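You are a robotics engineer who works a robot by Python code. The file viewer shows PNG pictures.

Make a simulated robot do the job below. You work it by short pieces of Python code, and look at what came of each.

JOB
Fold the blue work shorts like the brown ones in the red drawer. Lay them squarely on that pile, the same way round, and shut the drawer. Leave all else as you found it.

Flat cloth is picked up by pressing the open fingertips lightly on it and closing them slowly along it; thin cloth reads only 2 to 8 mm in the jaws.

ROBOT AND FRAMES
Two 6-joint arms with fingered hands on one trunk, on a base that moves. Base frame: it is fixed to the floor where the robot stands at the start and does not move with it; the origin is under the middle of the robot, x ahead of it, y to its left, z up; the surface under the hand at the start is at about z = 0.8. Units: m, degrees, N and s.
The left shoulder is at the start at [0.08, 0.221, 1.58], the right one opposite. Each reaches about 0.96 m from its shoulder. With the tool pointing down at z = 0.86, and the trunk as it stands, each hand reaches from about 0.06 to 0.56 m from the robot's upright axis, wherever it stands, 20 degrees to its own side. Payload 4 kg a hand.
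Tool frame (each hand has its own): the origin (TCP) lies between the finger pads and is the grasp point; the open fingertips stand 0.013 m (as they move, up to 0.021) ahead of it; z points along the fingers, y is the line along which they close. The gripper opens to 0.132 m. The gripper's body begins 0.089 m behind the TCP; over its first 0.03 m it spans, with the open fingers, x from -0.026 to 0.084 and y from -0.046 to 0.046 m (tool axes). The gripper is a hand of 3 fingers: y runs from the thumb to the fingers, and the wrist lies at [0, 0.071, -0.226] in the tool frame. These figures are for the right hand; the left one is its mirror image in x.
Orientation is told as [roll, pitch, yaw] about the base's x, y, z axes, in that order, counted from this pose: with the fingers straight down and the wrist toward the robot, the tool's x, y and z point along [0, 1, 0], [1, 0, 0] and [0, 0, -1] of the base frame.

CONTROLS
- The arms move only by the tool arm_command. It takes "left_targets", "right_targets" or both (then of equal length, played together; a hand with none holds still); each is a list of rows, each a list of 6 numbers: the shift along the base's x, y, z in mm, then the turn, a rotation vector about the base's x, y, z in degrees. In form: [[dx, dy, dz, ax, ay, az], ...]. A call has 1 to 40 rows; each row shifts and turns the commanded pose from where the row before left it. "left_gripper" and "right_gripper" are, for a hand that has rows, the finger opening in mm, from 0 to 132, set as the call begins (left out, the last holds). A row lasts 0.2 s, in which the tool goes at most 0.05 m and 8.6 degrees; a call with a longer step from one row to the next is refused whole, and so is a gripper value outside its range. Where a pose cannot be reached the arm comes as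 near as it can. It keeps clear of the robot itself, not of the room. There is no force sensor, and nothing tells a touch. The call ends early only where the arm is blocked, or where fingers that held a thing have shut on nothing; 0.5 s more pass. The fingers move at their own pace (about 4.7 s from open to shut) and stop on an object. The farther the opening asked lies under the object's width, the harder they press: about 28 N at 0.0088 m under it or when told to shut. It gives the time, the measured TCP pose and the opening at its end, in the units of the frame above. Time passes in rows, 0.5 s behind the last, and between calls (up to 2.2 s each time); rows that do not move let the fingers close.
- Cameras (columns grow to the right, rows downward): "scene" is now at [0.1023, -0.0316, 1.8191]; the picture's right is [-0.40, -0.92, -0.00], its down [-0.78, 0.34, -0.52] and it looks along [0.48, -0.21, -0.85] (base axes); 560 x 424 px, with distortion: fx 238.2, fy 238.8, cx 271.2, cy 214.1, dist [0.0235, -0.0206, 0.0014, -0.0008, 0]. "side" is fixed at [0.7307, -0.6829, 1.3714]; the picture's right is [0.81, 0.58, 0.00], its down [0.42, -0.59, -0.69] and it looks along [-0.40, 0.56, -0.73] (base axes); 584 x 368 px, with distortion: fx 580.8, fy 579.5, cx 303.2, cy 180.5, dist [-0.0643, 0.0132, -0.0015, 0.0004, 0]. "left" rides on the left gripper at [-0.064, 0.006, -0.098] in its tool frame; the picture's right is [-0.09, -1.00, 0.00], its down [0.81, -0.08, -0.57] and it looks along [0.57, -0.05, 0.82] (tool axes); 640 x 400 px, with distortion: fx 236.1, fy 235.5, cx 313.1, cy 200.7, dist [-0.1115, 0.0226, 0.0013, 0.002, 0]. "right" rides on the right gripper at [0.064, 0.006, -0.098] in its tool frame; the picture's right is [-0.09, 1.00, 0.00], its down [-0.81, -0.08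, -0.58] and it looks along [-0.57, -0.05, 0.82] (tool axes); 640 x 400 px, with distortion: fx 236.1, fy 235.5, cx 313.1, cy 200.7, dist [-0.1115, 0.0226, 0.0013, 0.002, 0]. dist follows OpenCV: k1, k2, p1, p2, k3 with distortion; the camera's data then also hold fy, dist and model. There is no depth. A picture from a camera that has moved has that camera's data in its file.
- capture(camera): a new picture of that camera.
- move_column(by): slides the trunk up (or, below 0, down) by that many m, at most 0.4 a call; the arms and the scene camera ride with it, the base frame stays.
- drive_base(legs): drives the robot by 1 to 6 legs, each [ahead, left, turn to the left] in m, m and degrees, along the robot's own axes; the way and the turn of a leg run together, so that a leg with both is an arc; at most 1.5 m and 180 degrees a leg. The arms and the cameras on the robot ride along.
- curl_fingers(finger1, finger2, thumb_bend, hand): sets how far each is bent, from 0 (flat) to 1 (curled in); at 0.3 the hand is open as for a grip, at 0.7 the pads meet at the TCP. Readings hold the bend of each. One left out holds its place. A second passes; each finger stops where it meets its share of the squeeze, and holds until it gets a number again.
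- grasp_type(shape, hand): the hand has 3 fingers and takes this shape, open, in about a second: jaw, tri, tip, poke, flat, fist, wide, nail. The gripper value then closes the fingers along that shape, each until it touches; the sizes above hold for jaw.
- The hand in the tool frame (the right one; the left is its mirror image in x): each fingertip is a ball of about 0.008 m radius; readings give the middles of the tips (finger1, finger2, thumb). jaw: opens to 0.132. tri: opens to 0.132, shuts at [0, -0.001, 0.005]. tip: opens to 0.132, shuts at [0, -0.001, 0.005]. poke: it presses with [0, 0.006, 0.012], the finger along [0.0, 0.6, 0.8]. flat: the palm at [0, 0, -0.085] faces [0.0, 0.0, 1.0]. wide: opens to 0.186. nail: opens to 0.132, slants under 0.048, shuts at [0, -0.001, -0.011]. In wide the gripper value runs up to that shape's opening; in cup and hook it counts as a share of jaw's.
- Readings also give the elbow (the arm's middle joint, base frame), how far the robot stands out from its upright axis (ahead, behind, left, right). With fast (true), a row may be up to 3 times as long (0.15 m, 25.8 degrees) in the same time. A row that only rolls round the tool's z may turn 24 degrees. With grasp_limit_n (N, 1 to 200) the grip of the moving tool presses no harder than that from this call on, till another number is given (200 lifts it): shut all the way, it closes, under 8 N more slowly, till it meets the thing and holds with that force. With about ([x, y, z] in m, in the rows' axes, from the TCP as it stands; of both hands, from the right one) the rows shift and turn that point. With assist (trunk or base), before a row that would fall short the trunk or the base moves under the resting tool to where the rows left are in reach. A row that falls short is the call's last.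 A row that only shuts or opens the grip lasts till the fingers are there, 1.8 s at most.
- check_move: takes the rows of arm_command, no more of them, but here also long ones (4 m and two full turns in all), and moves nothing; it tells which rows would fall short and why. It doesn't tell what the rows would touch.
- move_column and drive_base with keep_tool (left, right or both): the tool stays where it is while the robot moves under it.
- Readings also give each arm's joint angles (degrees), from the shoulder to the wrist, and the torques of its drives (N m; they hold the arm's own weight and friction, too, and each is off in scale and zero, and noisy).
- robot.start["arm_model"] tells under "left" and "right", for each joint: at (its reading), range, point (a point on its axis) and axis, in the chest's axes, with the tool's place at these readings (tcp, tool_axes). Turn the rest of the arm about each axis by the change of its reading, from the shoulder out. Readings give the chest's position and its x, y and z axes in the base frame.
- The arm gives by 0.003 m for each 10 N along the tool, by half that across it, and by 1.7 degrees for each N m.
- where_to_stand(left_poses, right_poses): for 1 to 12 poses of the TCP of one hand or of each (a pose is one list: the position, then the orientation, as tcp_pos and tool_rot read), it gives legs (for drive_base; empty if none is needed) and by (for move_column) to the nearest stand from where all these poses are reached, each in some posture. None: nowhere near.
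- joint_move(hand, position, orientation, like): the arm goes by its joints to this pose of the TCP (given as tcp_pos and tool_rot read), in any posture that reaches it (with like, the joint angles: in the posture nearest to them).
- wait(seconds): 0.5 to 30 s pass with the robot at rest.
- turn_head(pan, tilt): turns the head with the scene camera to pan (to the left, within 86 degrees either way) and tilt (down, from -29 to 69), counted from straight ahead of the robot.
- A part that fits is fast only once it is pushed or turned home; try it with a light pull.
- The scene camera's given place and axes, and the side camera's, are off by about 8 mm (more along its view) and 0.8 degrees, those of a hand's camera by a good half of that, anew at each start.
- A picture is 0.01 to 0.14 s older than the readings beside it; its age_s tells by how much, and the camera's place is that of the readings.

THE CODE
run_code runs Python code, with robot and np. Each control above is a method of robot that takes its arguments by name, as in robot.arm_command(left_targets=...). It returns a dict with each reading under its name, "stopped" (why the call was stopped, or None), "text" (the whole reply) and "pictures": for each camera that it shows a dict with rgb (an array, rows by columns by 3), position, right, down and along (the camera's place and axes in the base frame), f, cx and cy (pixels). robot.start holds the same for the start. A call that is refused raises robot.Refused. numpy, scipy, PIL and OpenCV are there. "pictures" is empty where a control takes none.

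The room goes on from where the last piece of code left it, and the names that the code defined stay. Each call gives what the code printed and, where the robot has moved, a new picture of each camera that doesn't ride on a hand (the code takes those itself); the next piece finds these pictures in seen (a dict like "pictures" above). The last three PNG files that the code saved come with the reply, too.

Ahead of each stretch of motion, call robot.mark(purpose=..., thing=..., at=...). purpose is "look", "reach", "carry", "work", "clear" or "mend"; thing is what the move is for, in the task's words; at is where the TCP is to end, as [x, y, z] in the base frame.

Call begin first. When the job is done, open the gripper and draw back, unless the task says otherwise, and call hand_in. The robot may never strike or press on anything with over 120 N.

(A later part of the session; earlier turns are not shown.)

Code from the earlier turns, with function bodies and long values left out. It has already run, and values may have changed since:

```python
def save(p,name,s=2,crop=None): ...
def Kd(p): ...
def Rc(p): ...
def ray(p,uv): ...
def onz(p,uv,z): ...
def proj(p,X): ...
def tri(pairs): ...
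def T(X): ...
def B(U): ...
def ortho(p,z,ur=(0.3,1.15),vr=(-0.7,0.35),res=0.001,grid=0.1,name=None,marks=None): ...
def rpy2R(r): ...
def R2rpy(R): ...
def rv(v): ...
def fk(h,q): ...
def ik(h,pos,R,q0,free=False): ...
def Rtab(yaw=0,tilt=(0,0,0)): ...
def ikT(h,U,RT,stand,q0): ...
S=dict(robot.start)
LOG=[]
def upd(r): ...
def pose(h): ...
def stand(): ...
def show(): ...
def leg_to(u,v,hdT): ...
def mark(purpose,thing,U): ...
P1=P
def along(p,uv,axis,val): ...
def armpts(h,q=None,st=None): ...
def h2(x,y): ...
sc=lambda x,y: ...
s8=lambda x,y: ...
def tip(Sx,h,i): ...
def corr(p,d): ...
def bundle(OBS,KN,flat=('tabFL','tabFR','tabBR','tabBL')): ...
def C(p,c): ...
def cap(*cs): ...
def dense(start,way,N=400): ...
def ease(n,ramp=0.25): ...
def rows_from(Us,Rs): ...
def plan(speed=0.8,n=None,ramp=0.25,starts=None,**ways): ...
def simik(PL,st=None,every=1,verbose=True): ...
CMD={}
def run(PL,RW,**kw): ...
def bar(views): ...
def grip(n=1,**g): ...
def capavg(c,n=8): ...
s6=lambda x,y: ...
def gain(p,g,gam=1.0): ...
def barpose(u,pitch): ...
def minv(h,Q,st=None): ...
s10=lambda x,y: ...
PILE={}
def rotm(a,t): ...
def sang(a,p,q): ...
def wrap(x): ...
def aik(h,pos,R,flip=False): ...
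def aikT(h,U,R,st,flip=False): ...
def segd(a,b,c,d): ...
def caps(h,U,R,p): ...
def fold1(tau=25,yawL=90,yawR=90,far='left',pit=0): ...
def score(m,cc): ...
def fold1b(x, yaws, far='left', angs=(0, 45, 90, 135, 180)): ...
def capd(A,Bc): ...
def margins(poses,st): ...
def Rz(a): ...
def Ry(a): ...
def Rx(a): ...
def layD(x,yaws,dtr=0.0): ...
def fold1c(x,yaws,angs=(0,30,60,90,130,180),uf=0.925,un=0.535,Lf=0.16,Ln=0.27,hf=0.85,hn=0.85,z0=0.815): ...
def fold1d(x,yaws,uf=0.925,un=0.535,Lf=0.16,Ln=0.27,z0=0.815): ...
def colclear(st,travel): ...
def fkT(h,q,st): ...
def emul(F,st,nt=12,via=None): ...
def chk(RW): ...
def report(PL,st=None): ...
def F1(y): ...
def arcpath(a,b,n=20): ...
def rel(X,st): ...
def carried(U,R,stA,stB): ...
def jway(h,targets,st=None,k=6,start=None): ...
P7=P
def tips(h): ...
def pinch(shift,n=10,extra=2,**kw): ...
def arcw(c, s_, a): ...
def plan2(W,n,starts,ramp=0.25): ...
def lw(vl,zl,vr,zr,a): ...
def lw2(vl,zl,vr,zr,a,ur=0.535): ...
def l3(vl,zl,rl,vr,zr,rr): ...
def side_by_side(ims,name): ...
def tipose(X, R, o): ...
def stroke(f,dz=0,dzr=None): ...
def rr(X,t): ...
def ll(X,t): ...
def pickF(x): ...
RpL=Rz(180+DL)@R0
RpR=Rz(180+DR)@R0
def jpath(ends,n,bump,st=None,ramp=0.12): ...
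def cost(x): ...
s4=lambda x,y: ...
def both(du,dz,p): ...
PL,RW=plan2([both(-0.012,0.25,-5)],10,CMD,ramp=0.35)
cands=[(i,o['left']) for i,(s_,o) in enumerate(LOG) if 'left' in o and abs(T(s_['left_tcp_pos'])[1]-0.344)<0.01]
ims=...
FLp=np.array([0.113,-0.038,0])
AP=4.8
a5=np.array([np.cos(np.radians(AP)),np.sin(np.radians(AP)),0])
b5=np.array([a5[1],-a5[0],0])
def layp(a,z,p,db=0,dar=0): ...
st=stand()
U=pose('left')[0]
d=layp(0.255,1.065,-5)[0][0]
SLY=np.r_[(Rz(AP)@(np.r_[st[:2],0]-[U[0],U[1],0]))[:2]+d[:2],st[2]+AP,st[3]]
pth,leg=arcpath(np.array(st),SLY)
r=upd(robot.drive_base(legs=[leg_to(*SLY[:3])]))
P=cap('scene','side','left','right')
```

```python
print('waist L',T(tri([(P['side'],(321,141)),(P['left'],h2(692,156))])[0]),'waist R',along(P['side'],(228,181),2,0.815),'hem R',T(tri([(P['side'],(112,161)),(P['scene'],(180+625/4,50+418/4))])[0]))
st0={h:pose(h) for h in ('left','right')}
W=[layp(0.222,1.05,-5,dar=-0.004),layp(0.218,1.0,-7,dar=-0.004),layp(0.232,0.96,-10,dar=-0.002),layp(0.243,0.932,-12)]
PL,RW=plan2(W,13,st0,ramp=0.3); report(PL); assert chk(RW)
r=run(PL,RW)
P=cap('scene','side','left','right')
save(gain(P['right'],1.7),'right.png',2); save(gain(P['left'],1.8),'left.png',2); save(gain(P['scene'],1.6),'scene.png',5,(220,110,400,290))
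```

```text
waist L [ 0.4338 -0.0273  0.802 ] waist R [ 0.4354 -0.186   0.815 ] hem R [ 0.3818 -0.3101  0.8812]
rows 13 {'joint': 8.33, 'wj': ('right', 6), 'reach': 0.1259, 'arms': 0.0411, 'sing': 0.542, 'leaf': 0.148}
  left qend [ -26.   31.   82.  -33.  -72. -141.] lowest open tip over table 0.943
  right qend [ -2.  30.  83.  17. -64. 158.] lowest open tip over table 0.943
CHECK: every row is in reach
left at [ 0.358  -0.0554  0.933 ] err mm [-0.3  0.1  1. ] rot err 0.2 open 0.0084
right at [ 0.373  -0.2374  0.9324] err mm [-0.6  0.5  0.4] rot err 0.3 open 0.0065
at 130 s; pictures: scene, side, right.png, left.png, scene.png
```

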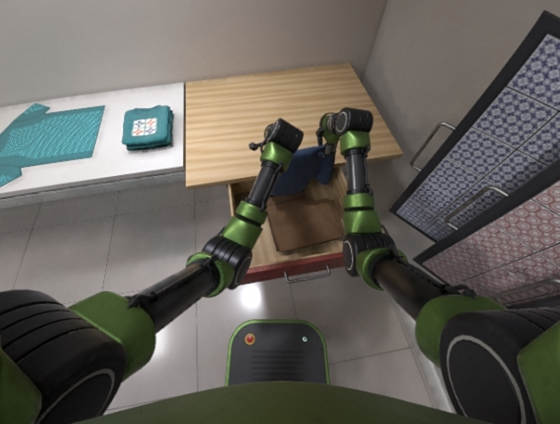

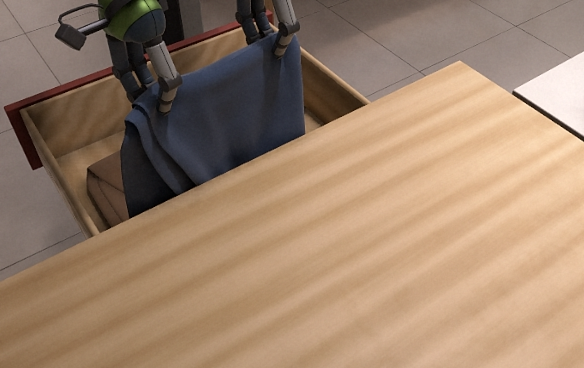

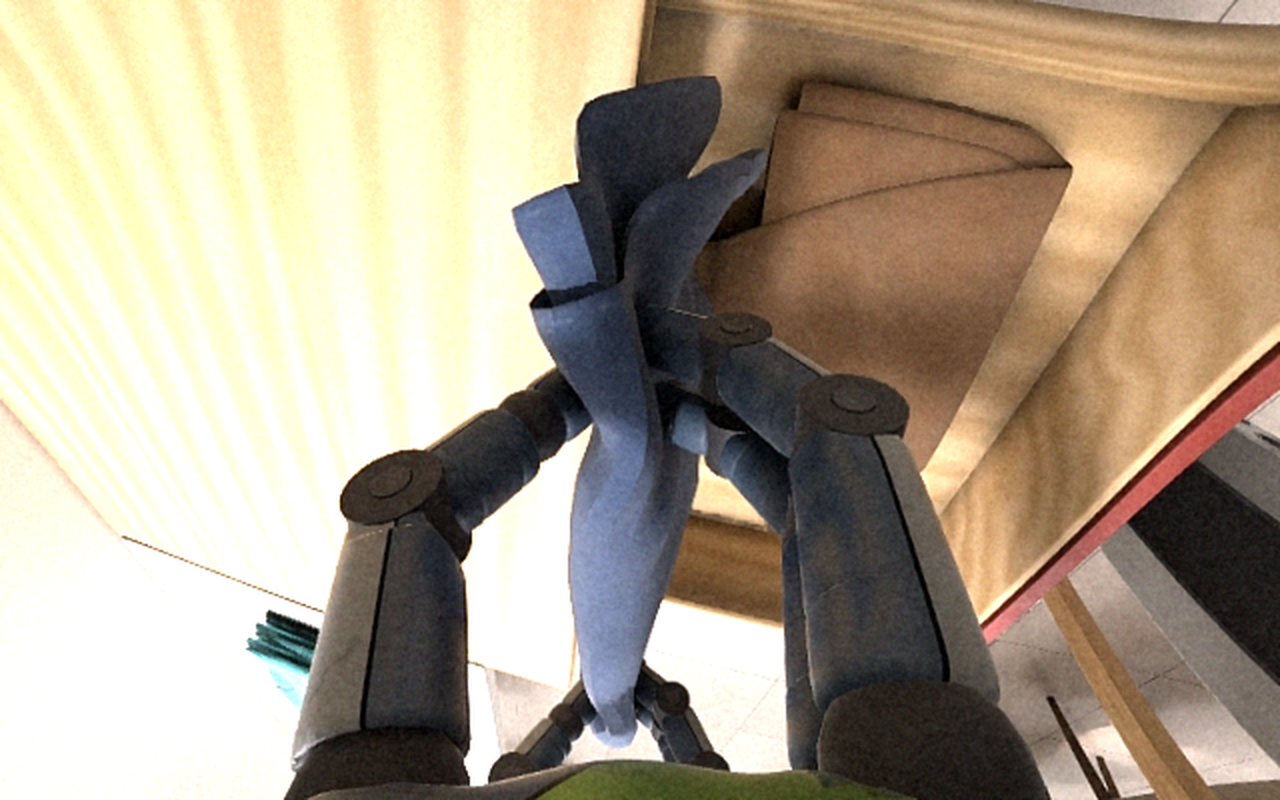

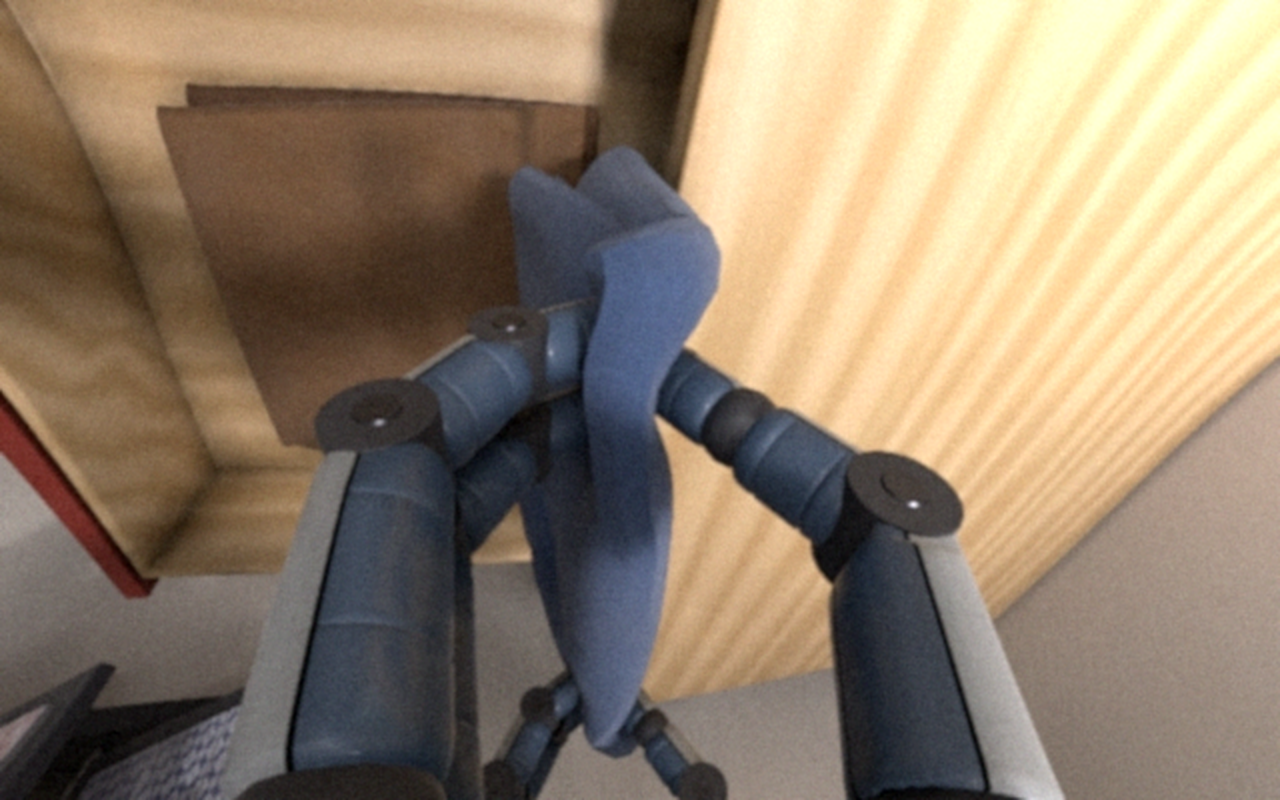

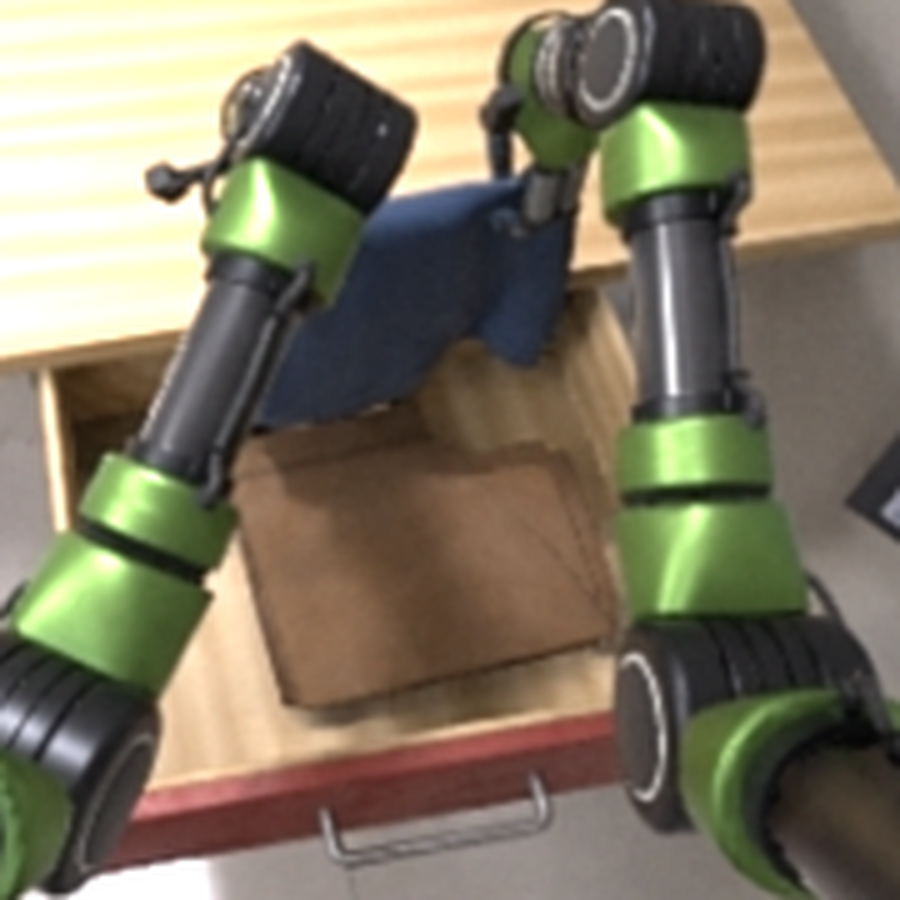

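```python
print('waist L',along(P['left'],h2(622,150),2,0.685),'bottom (scene)',[along(P['scene'],(220+x/5,110+y/5),2,0.68) for x,y in [(270,426),(400,400)]])
W=[layp(0.233,0.908,-13),layp(0.208,0.868,-15),layp(0.178,0.83,-17)]
PL,RW=plan2(W,10,CMD,ramp=0.3); report(PL); assert chk(RW)
r=run(PL,RW)
P=cap('scene','side','left','right')
save(gain(P['right'],1.7),'right.png',2); save(gain(P['left'],1.8),'left.png',2); save(gain(P['scene'],1.6),'scene.png',5,(220,110,400,290))
```

```text
waist L [ 0.401  -0.0272  0.685 ] bottom (scene) [array([ 0.3732, -0.0588,  0.68  ]), array([ 0.3797, -0.1808,  0.68  ])]
rows 10 {'joint': 14.47, 'wj': ('right', 6), 'reach': 0.1254, 'arms': 0.0429, 'sing': 0.474, 'leaf': 0.138}
  left qend [ -32.   18.   83.  -43.  -63. -127.] lowest open tip over table 0.879
  right qend [  1.  15.  88.  24. -50. 149.] lowest open tip over table 0.866
CHECK: every row is in reach
left at [ 0.2926 -0.0614  0.8314] err mm [-0.9 -0.4  1.4] rot err 0.2 open 0.0082
right at [ 0.308  -0.2432  0.831 ] err mm [-0.9  0.2  1. ] rot err 0.2 open 0.0065
at 135 s; pictures: scene, side, right.png, left.png, scene.png
```

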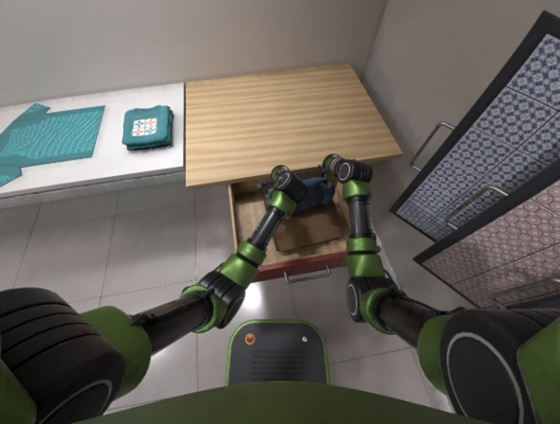

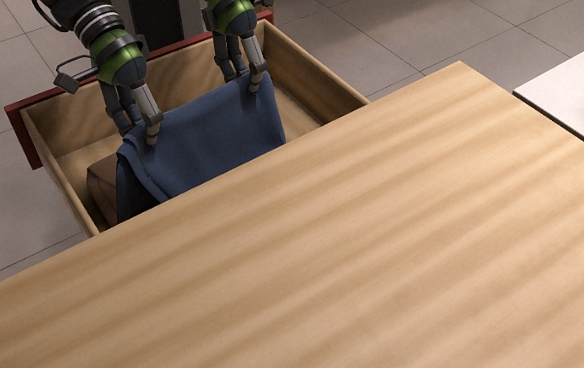

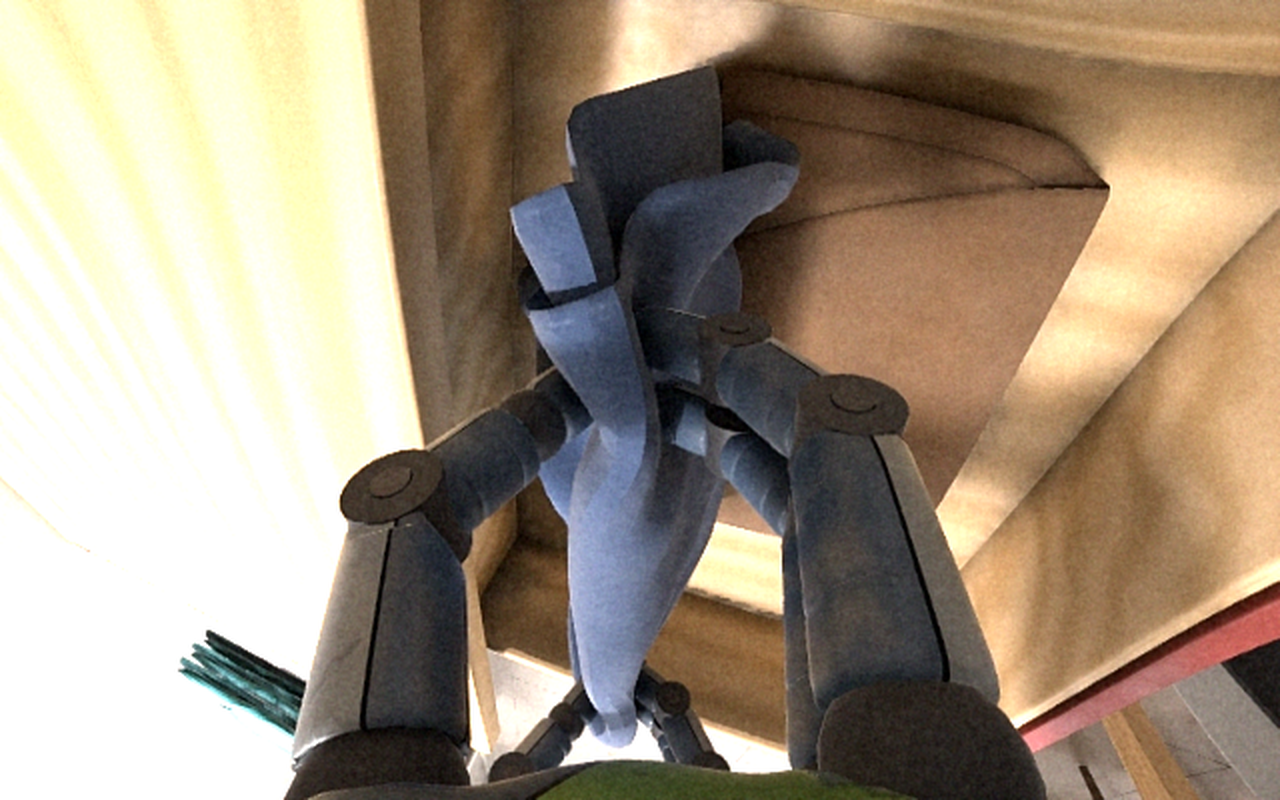

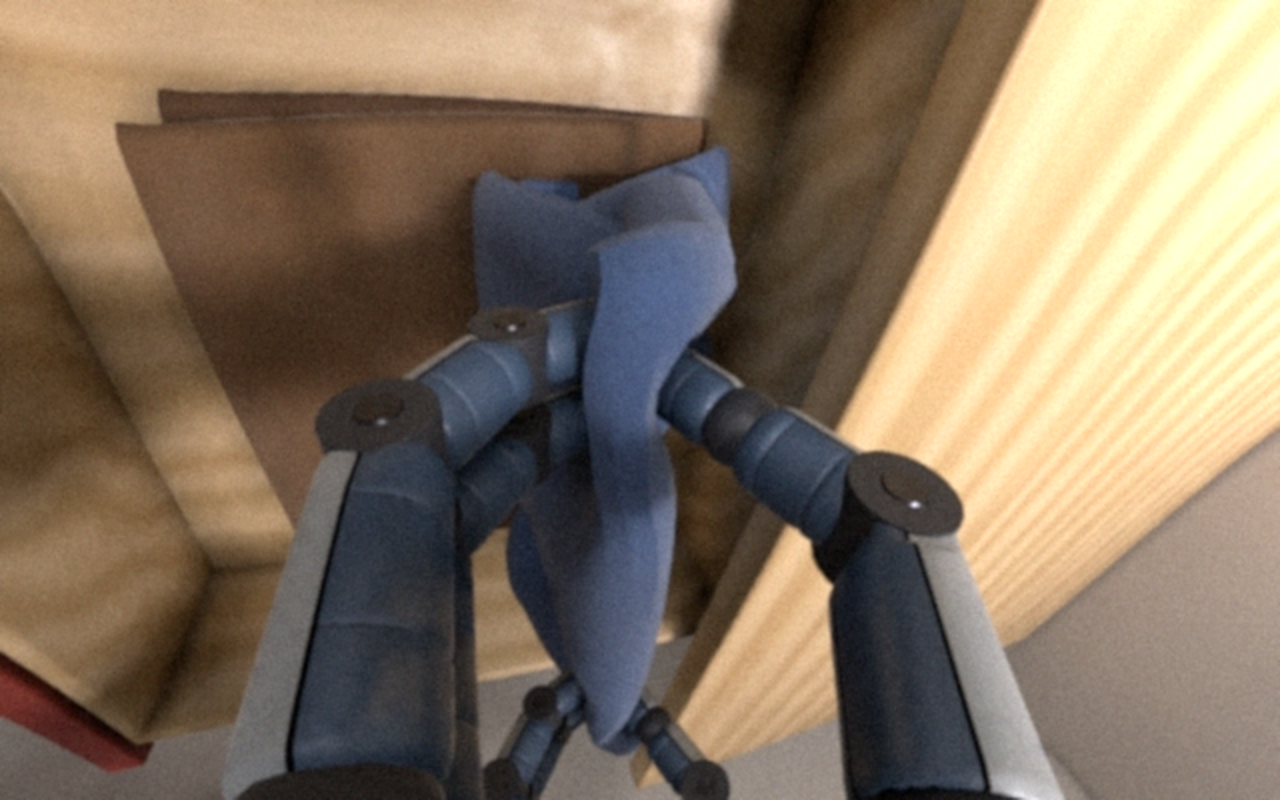

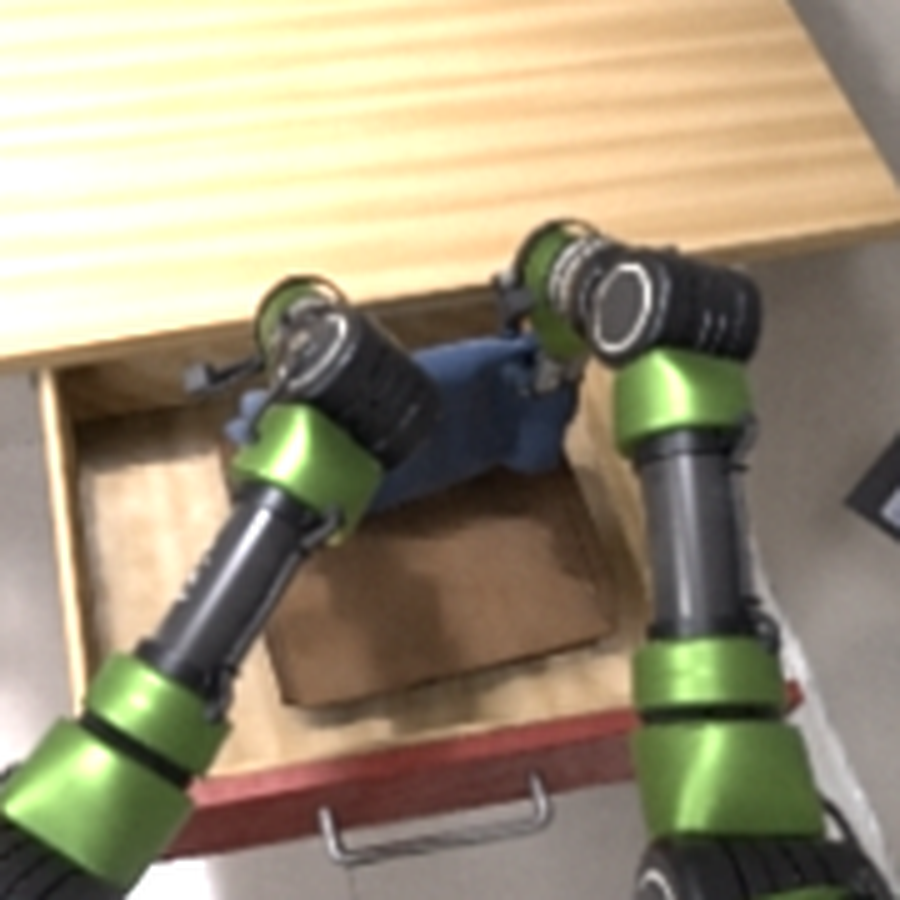

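```python
def ab(X): d=np.asarray(X)-FLp; return np.round([d@a5,d@b5,X[2]],3)
print('blue waist L',ab(along(P['left'],h2(724,149),2,0.668)),'brown',ab(along(P['left'],h2(703,120),2,0.655)),'brown FL',ab(along(P['left'],h2(117,124),2,0.661)))
print('blue hem inner',ab(along(P['left'],h2(577,184),2,0.664)),'hem R',ab(along(P['right'],h2(712,66),2,0.665)),ab(along(P['right'],h2(735,122),2,0.67)))
W=[layp(0.145,0.808,-18,-0.002),layp(0.105,0.772,-19,-0.004),layp(0.075,0.738,-20,-0.005)]
PL,RW=plan2(W,11,CMD,ramp=0.3); report(PL); assert chk(RW)
r=run(PL,RW)
P=cap('scene','side','left','right')
save(gain(P['right'],1.7),'right.png',2); save(gain(P['left'],1.8),'left.png',2); save(gain(P['scene'],1.6),'scene.png',5,(220,130,400,310))
```

```text
blue waist L [0.277 0.002 0.668] brown [ 0.268 -0.01   0.655] brown FL [-0.001 -0.004  0.661]
blue hem inner [0.198 0.024 0.664] hem R [0.189 0.299 0.665] [0.174 0.275 0.67 ]
rows 11 {'joint': 23.01, 'wj': ('right', 6), 'reach': 0.1251, 'arms': 0.0429, 'sing': 0.366, 'leaf': 0.137}
  left qend [ -42.    7.   82.  -56.  -61. -106.] lowest open tip over table None
  right qend [  5.  -2.  92.  37. -39. 133.] lowest open tip over table None
CHECK: every row is in reach
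left at [ 0.189  -0.0644  0.739 ] err mm [-1.5  0.2  1. ] rot err 0.3 open 0.0082
right at [ 0.2041 -0.2467  0.7391] err mm [-1.7  0.3  1.1] rot err 0.2 open 0.0065
at 137 s; pictures: scene, side, right.png, left.png, scene.png
```

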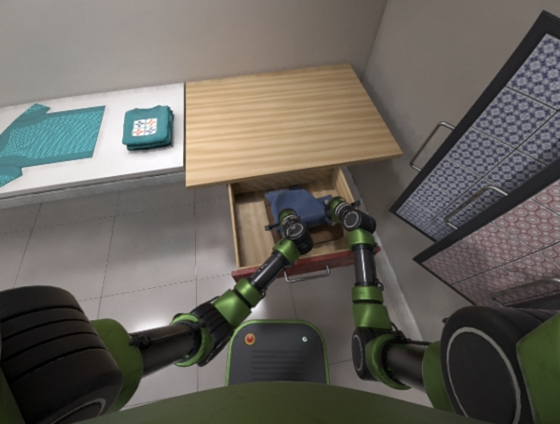

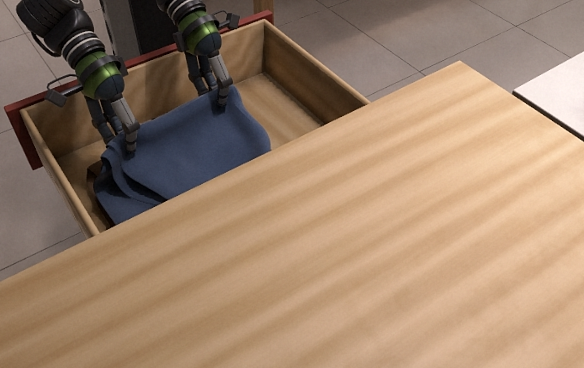

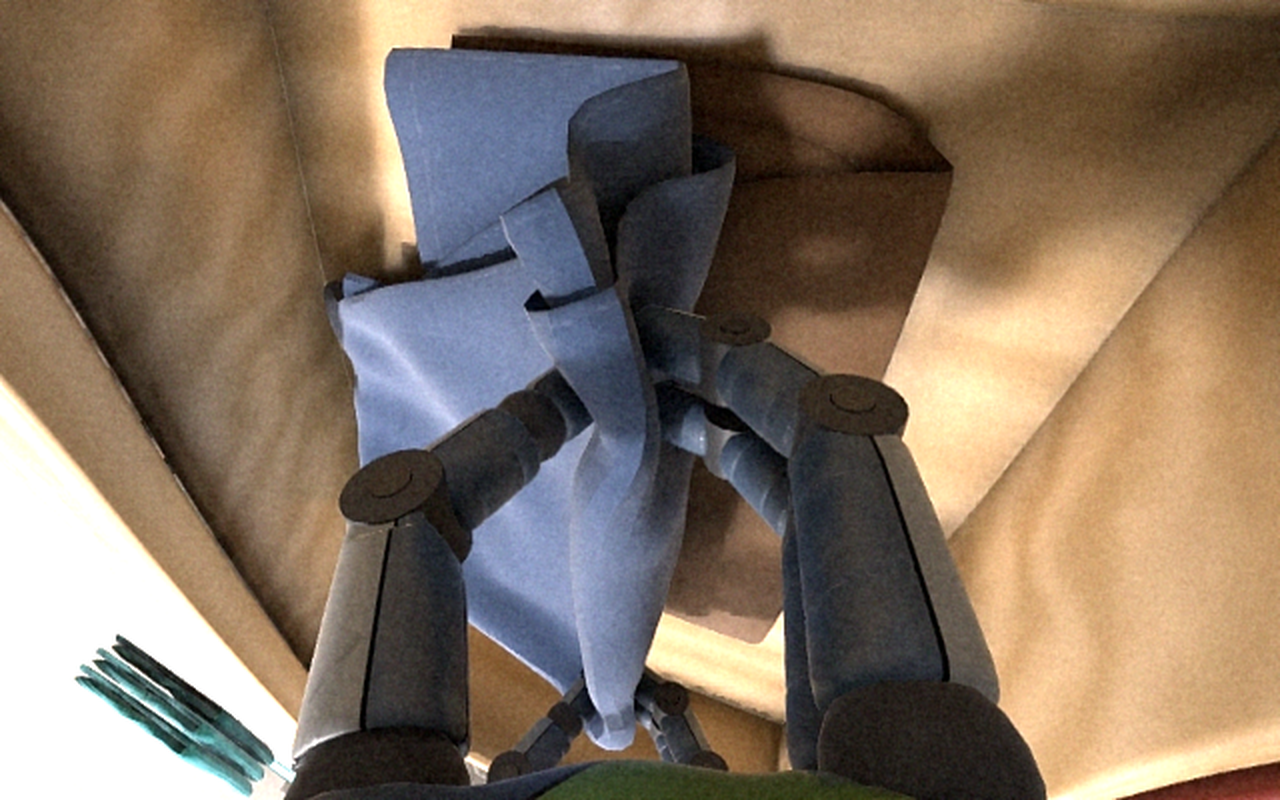

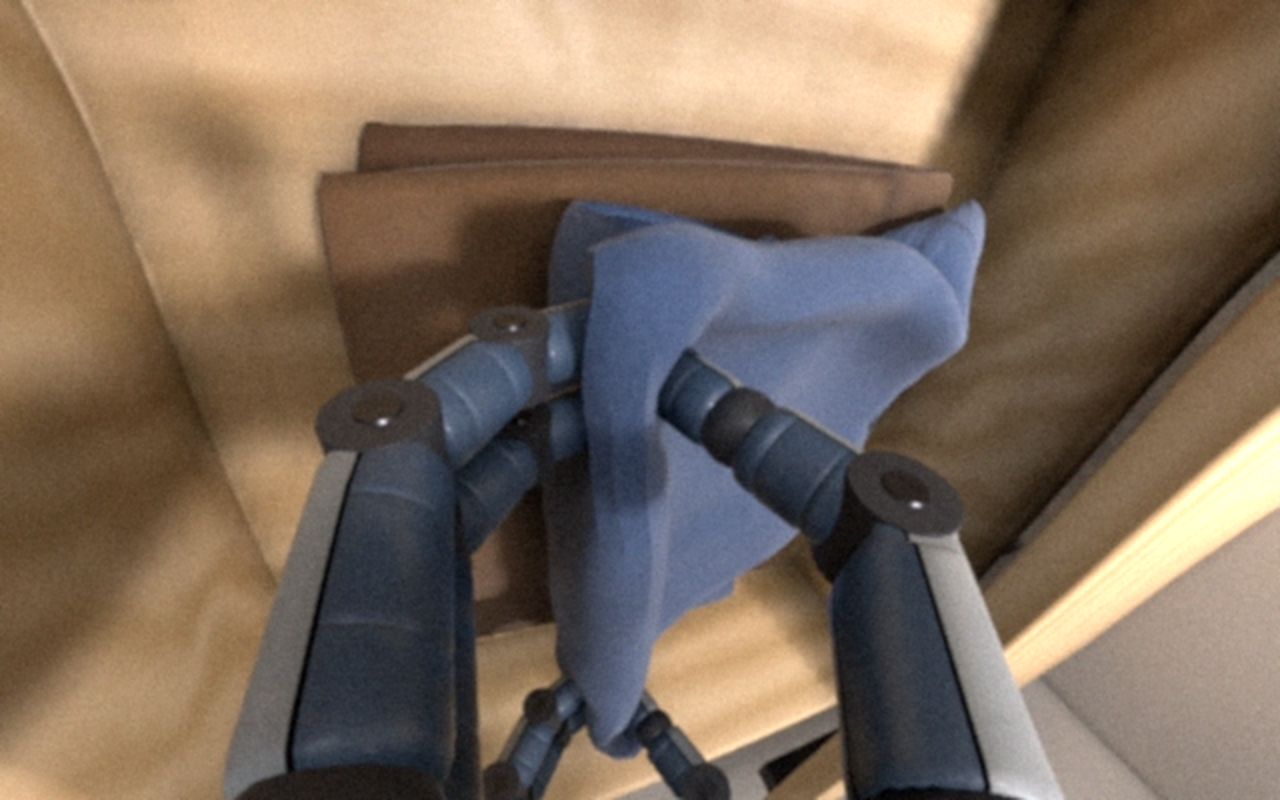

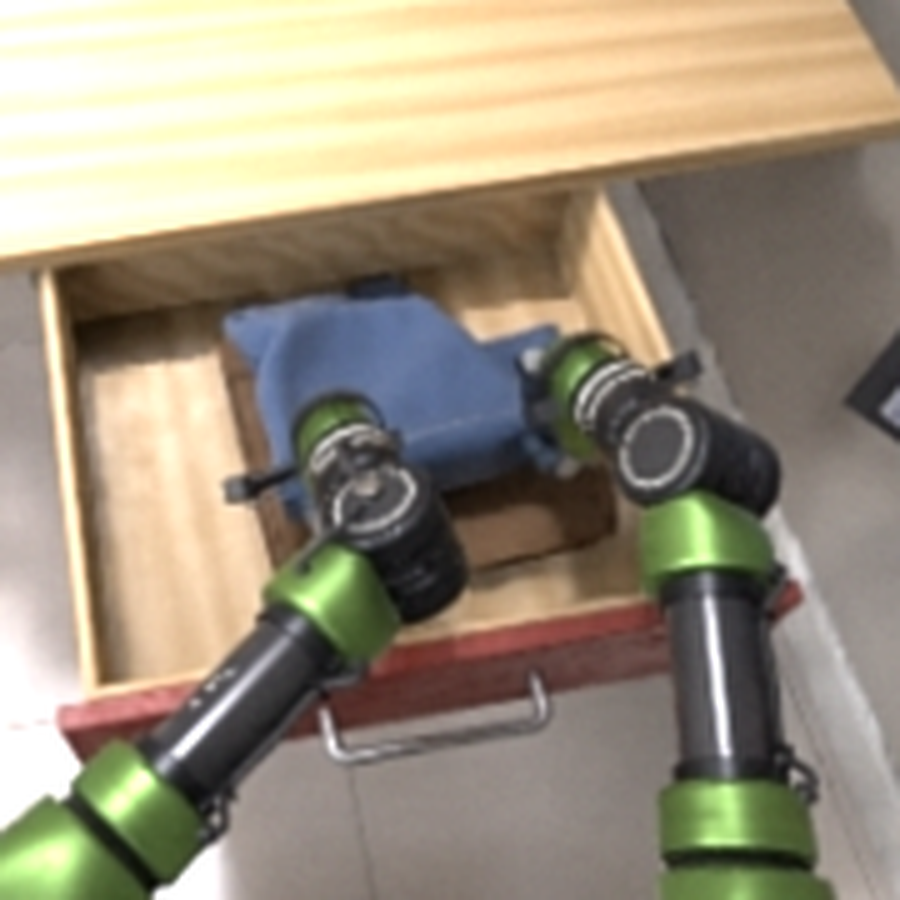

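```python
s5=lambda x,y:(220+x/5-.4,130+y/5-.4)
print('waist L',ab(along(P['left'],h2(976,201),2,0.668)),'hem R',ab(along(P['right'],h2(388,50),2,0.662)),'waist R low',ab(along(P['right'],h2(326,284),2,0.66)),ab(along(P['scene'],s5(392,273),2,0.66)),'waist R top',ab(along(P['scene'],s5(415,295),2,0.675)))
W=[layp(0.052,0.714,-22,-0.007),layp(0.036,0.694,-23,-0.008)]
PL,RW=plan2(W,7,CMD,ramp=0.35); report(PL); assert chk(RW)
r=run(PL,RW)
P=cap('scene','side','left','right')
save(gain(P['right'],1.7),'right.png',2); save(gain(P['left'],1.8),'left.png',2); ortho(gain(P['scene'],1.6),0.675,ur=(0.0,0.48),vr=(-0.42,0.18),res=0.0006,grid=0.05,name='o_scene.png',marks=[PILE[k]-[0.032,0,0] for k in ('FL','FR','waistL','waistR','hem1','hem2')])
```

```text
waist L [ 0.277 -0.001  0.668] hem R [0.208 0.294 0.662] waist R low [0.286 0.182 0.66 ] [0.301 0.172 0.66 ] waist R top [0.261 0.18  0.675]
rows 7 {'joint': 39.01, 'wj': ('right', 6), 'reach': 0.1052, 'arms': 0.0429, 'sing': 0.32, 'leaf': 0.139}
  left qend [-48.   4.  76. -64. -62. -94.] lowest open tip over table None
  right qend [  7.  -8.  89.  52. -32. 116.] lowest open tip over table None
CHECK: every row is in reach
left at [ 0.1506 -0.0649  0.6962] err mm [-0.8 -0.   2.2] rot err 0.3 open 0.0082
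right at [ 0.165  -0.2472  0.6958] err mm [-1.7 -0.   1.8] rot err 0.0 open 0.0065
at 139 s; pictures: scene, side, right.png, left.png, o_scene.png
```

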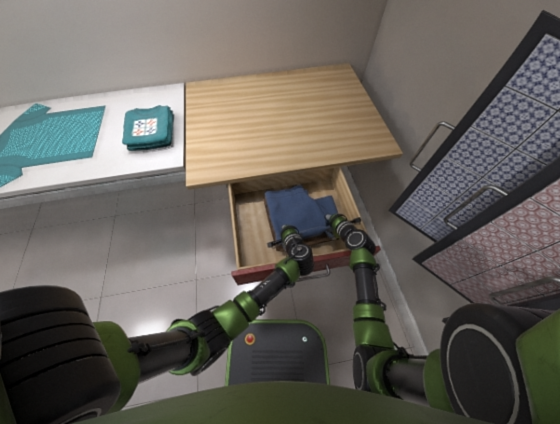

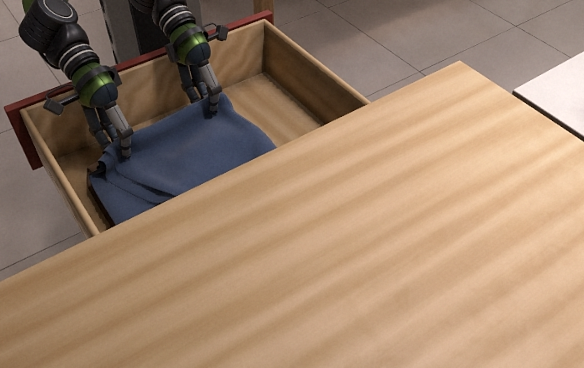

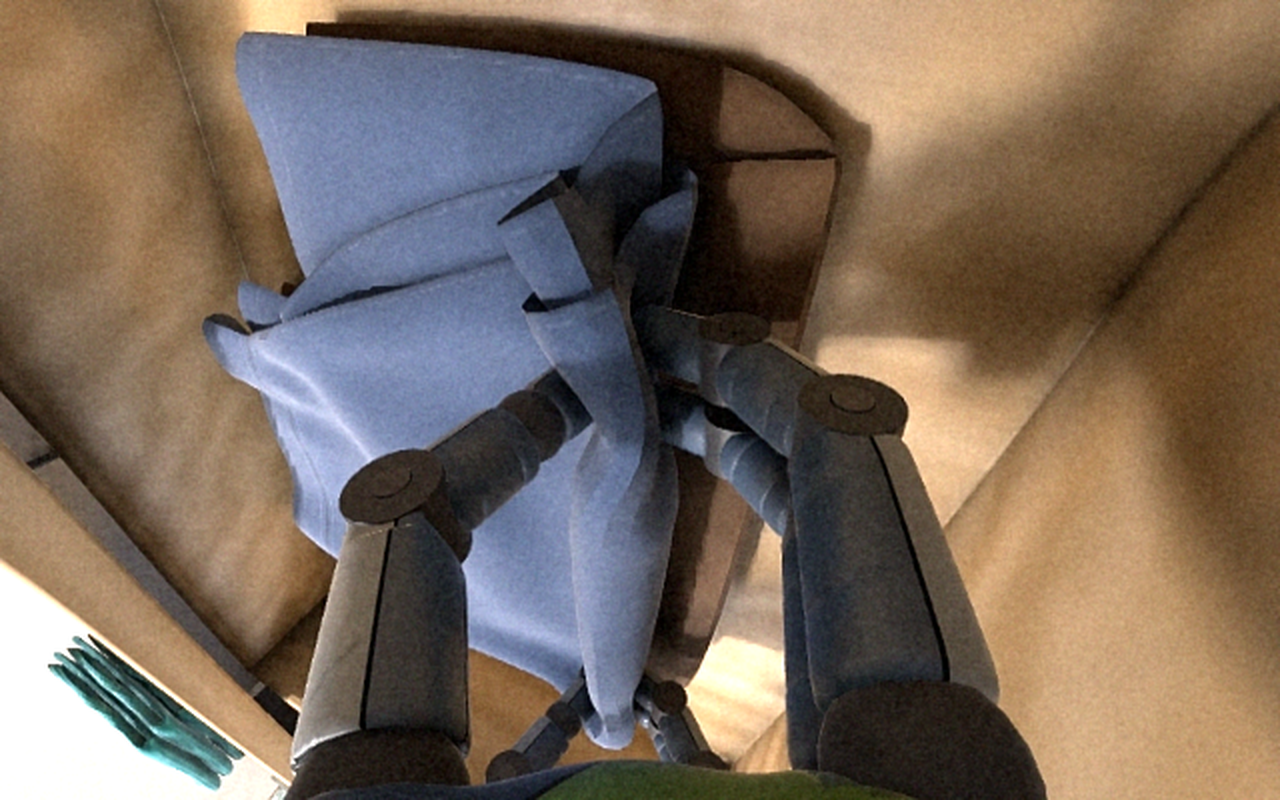

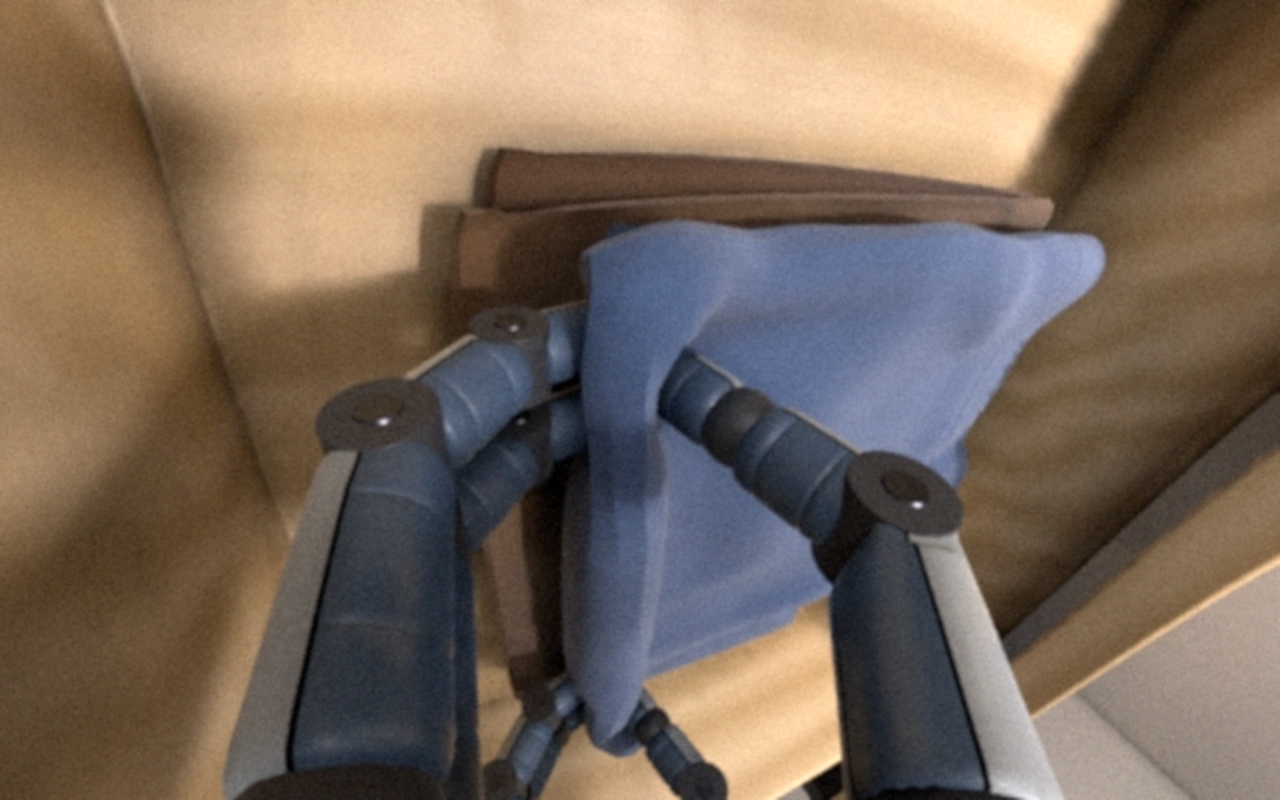

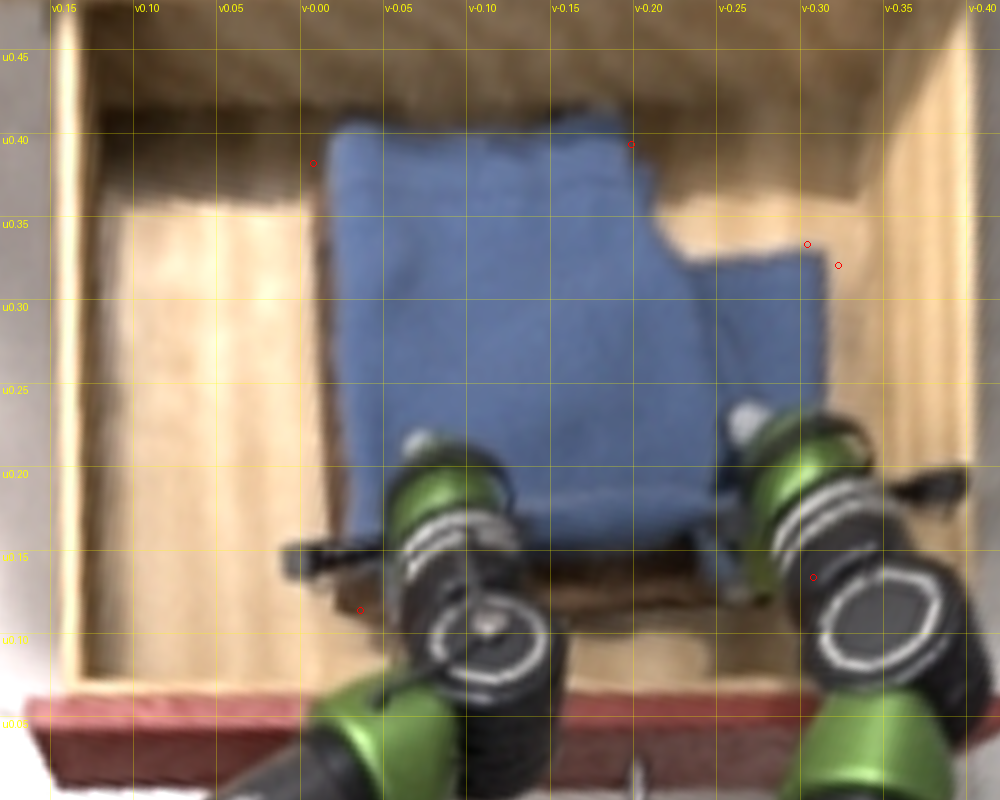

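```python
PL,RW=plan2([layp(0.028,0.692,-23,-0.010)],3,CMD,ramp=0); assert chk(RW)
r=run(PL,RW); print(S['left_joint torques'],S['right_joint torques'])
mark('clear','blue work shorts',layp(0.02,0.79,5)[1][0])
W=[layp(0.024,0.695,-14,-0.010),layp(0.010,0.703,0,-0.010),layp(0.003,0.72,8,-0.010),layp(0.012,0.785,6,-0.010)]
PL,RW=plan2(W,12,CMD); report(PL)
for h in RW: RW[h]=[[0]*6]*5+RW[h]
assert chk(RW)
r=run(PL,RW,left_gripper=38,right_gripper=38)
P=cap('scene','side','left','right')
MK=[PILE[k]-[0.032,0,0] for k in ('FL','FR','waistL','waistR','hem1','hem2')]
save(gain(P['right'],1.7),'right.png',2); save(gain(P['left'],1.8),'left.png',2); save(gain(P['side'],1.7),'side.png',4,(20,40,320,250))
```

```text
CHECK: every row is in reach
left at [ 0.142  -0.0637  0.6929] err mm [-1.2 -0.2  0.9] rot err 0.3 open 0.0084
right at [ 0.1573 -0.2453  0.6932] err mm [-1.3  0.6  1.2] rot err 0.1 open 0.0065
[-0.09, 11.53, 2.46, 9.54, -0.78, -0.8, -0.39] [0.77, 4.1, -0.49, 4.57, 0.14, 0.64, -0.09]
rows 12 {'joint': 17.36, 'wj': ('right', 6), 'reach': 0.1069, 'arms': 0.0429, 'sing': 0.313, 'leaf': 0.143}
  left qend [ -38.    9.   94.  -27.  -82. -128.] lowest open tip over table None
  right qend [  2.   3. 102.  15. -74. 155.] lowest open tip over table None
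CHECK: every row is in reach
left at [ 0.1264 -0.065   0.7863] err mm [-0.9 -0.1  1.3] rot err 0.3 open 0.0386
right at [ 0.1414 -0.2473  0.7857] err mm [-1.2 -0.   0.7] rot err 0.2 open 0.0393
at 146 s; pictures: scene, side, right.png, left.png, side.png
```

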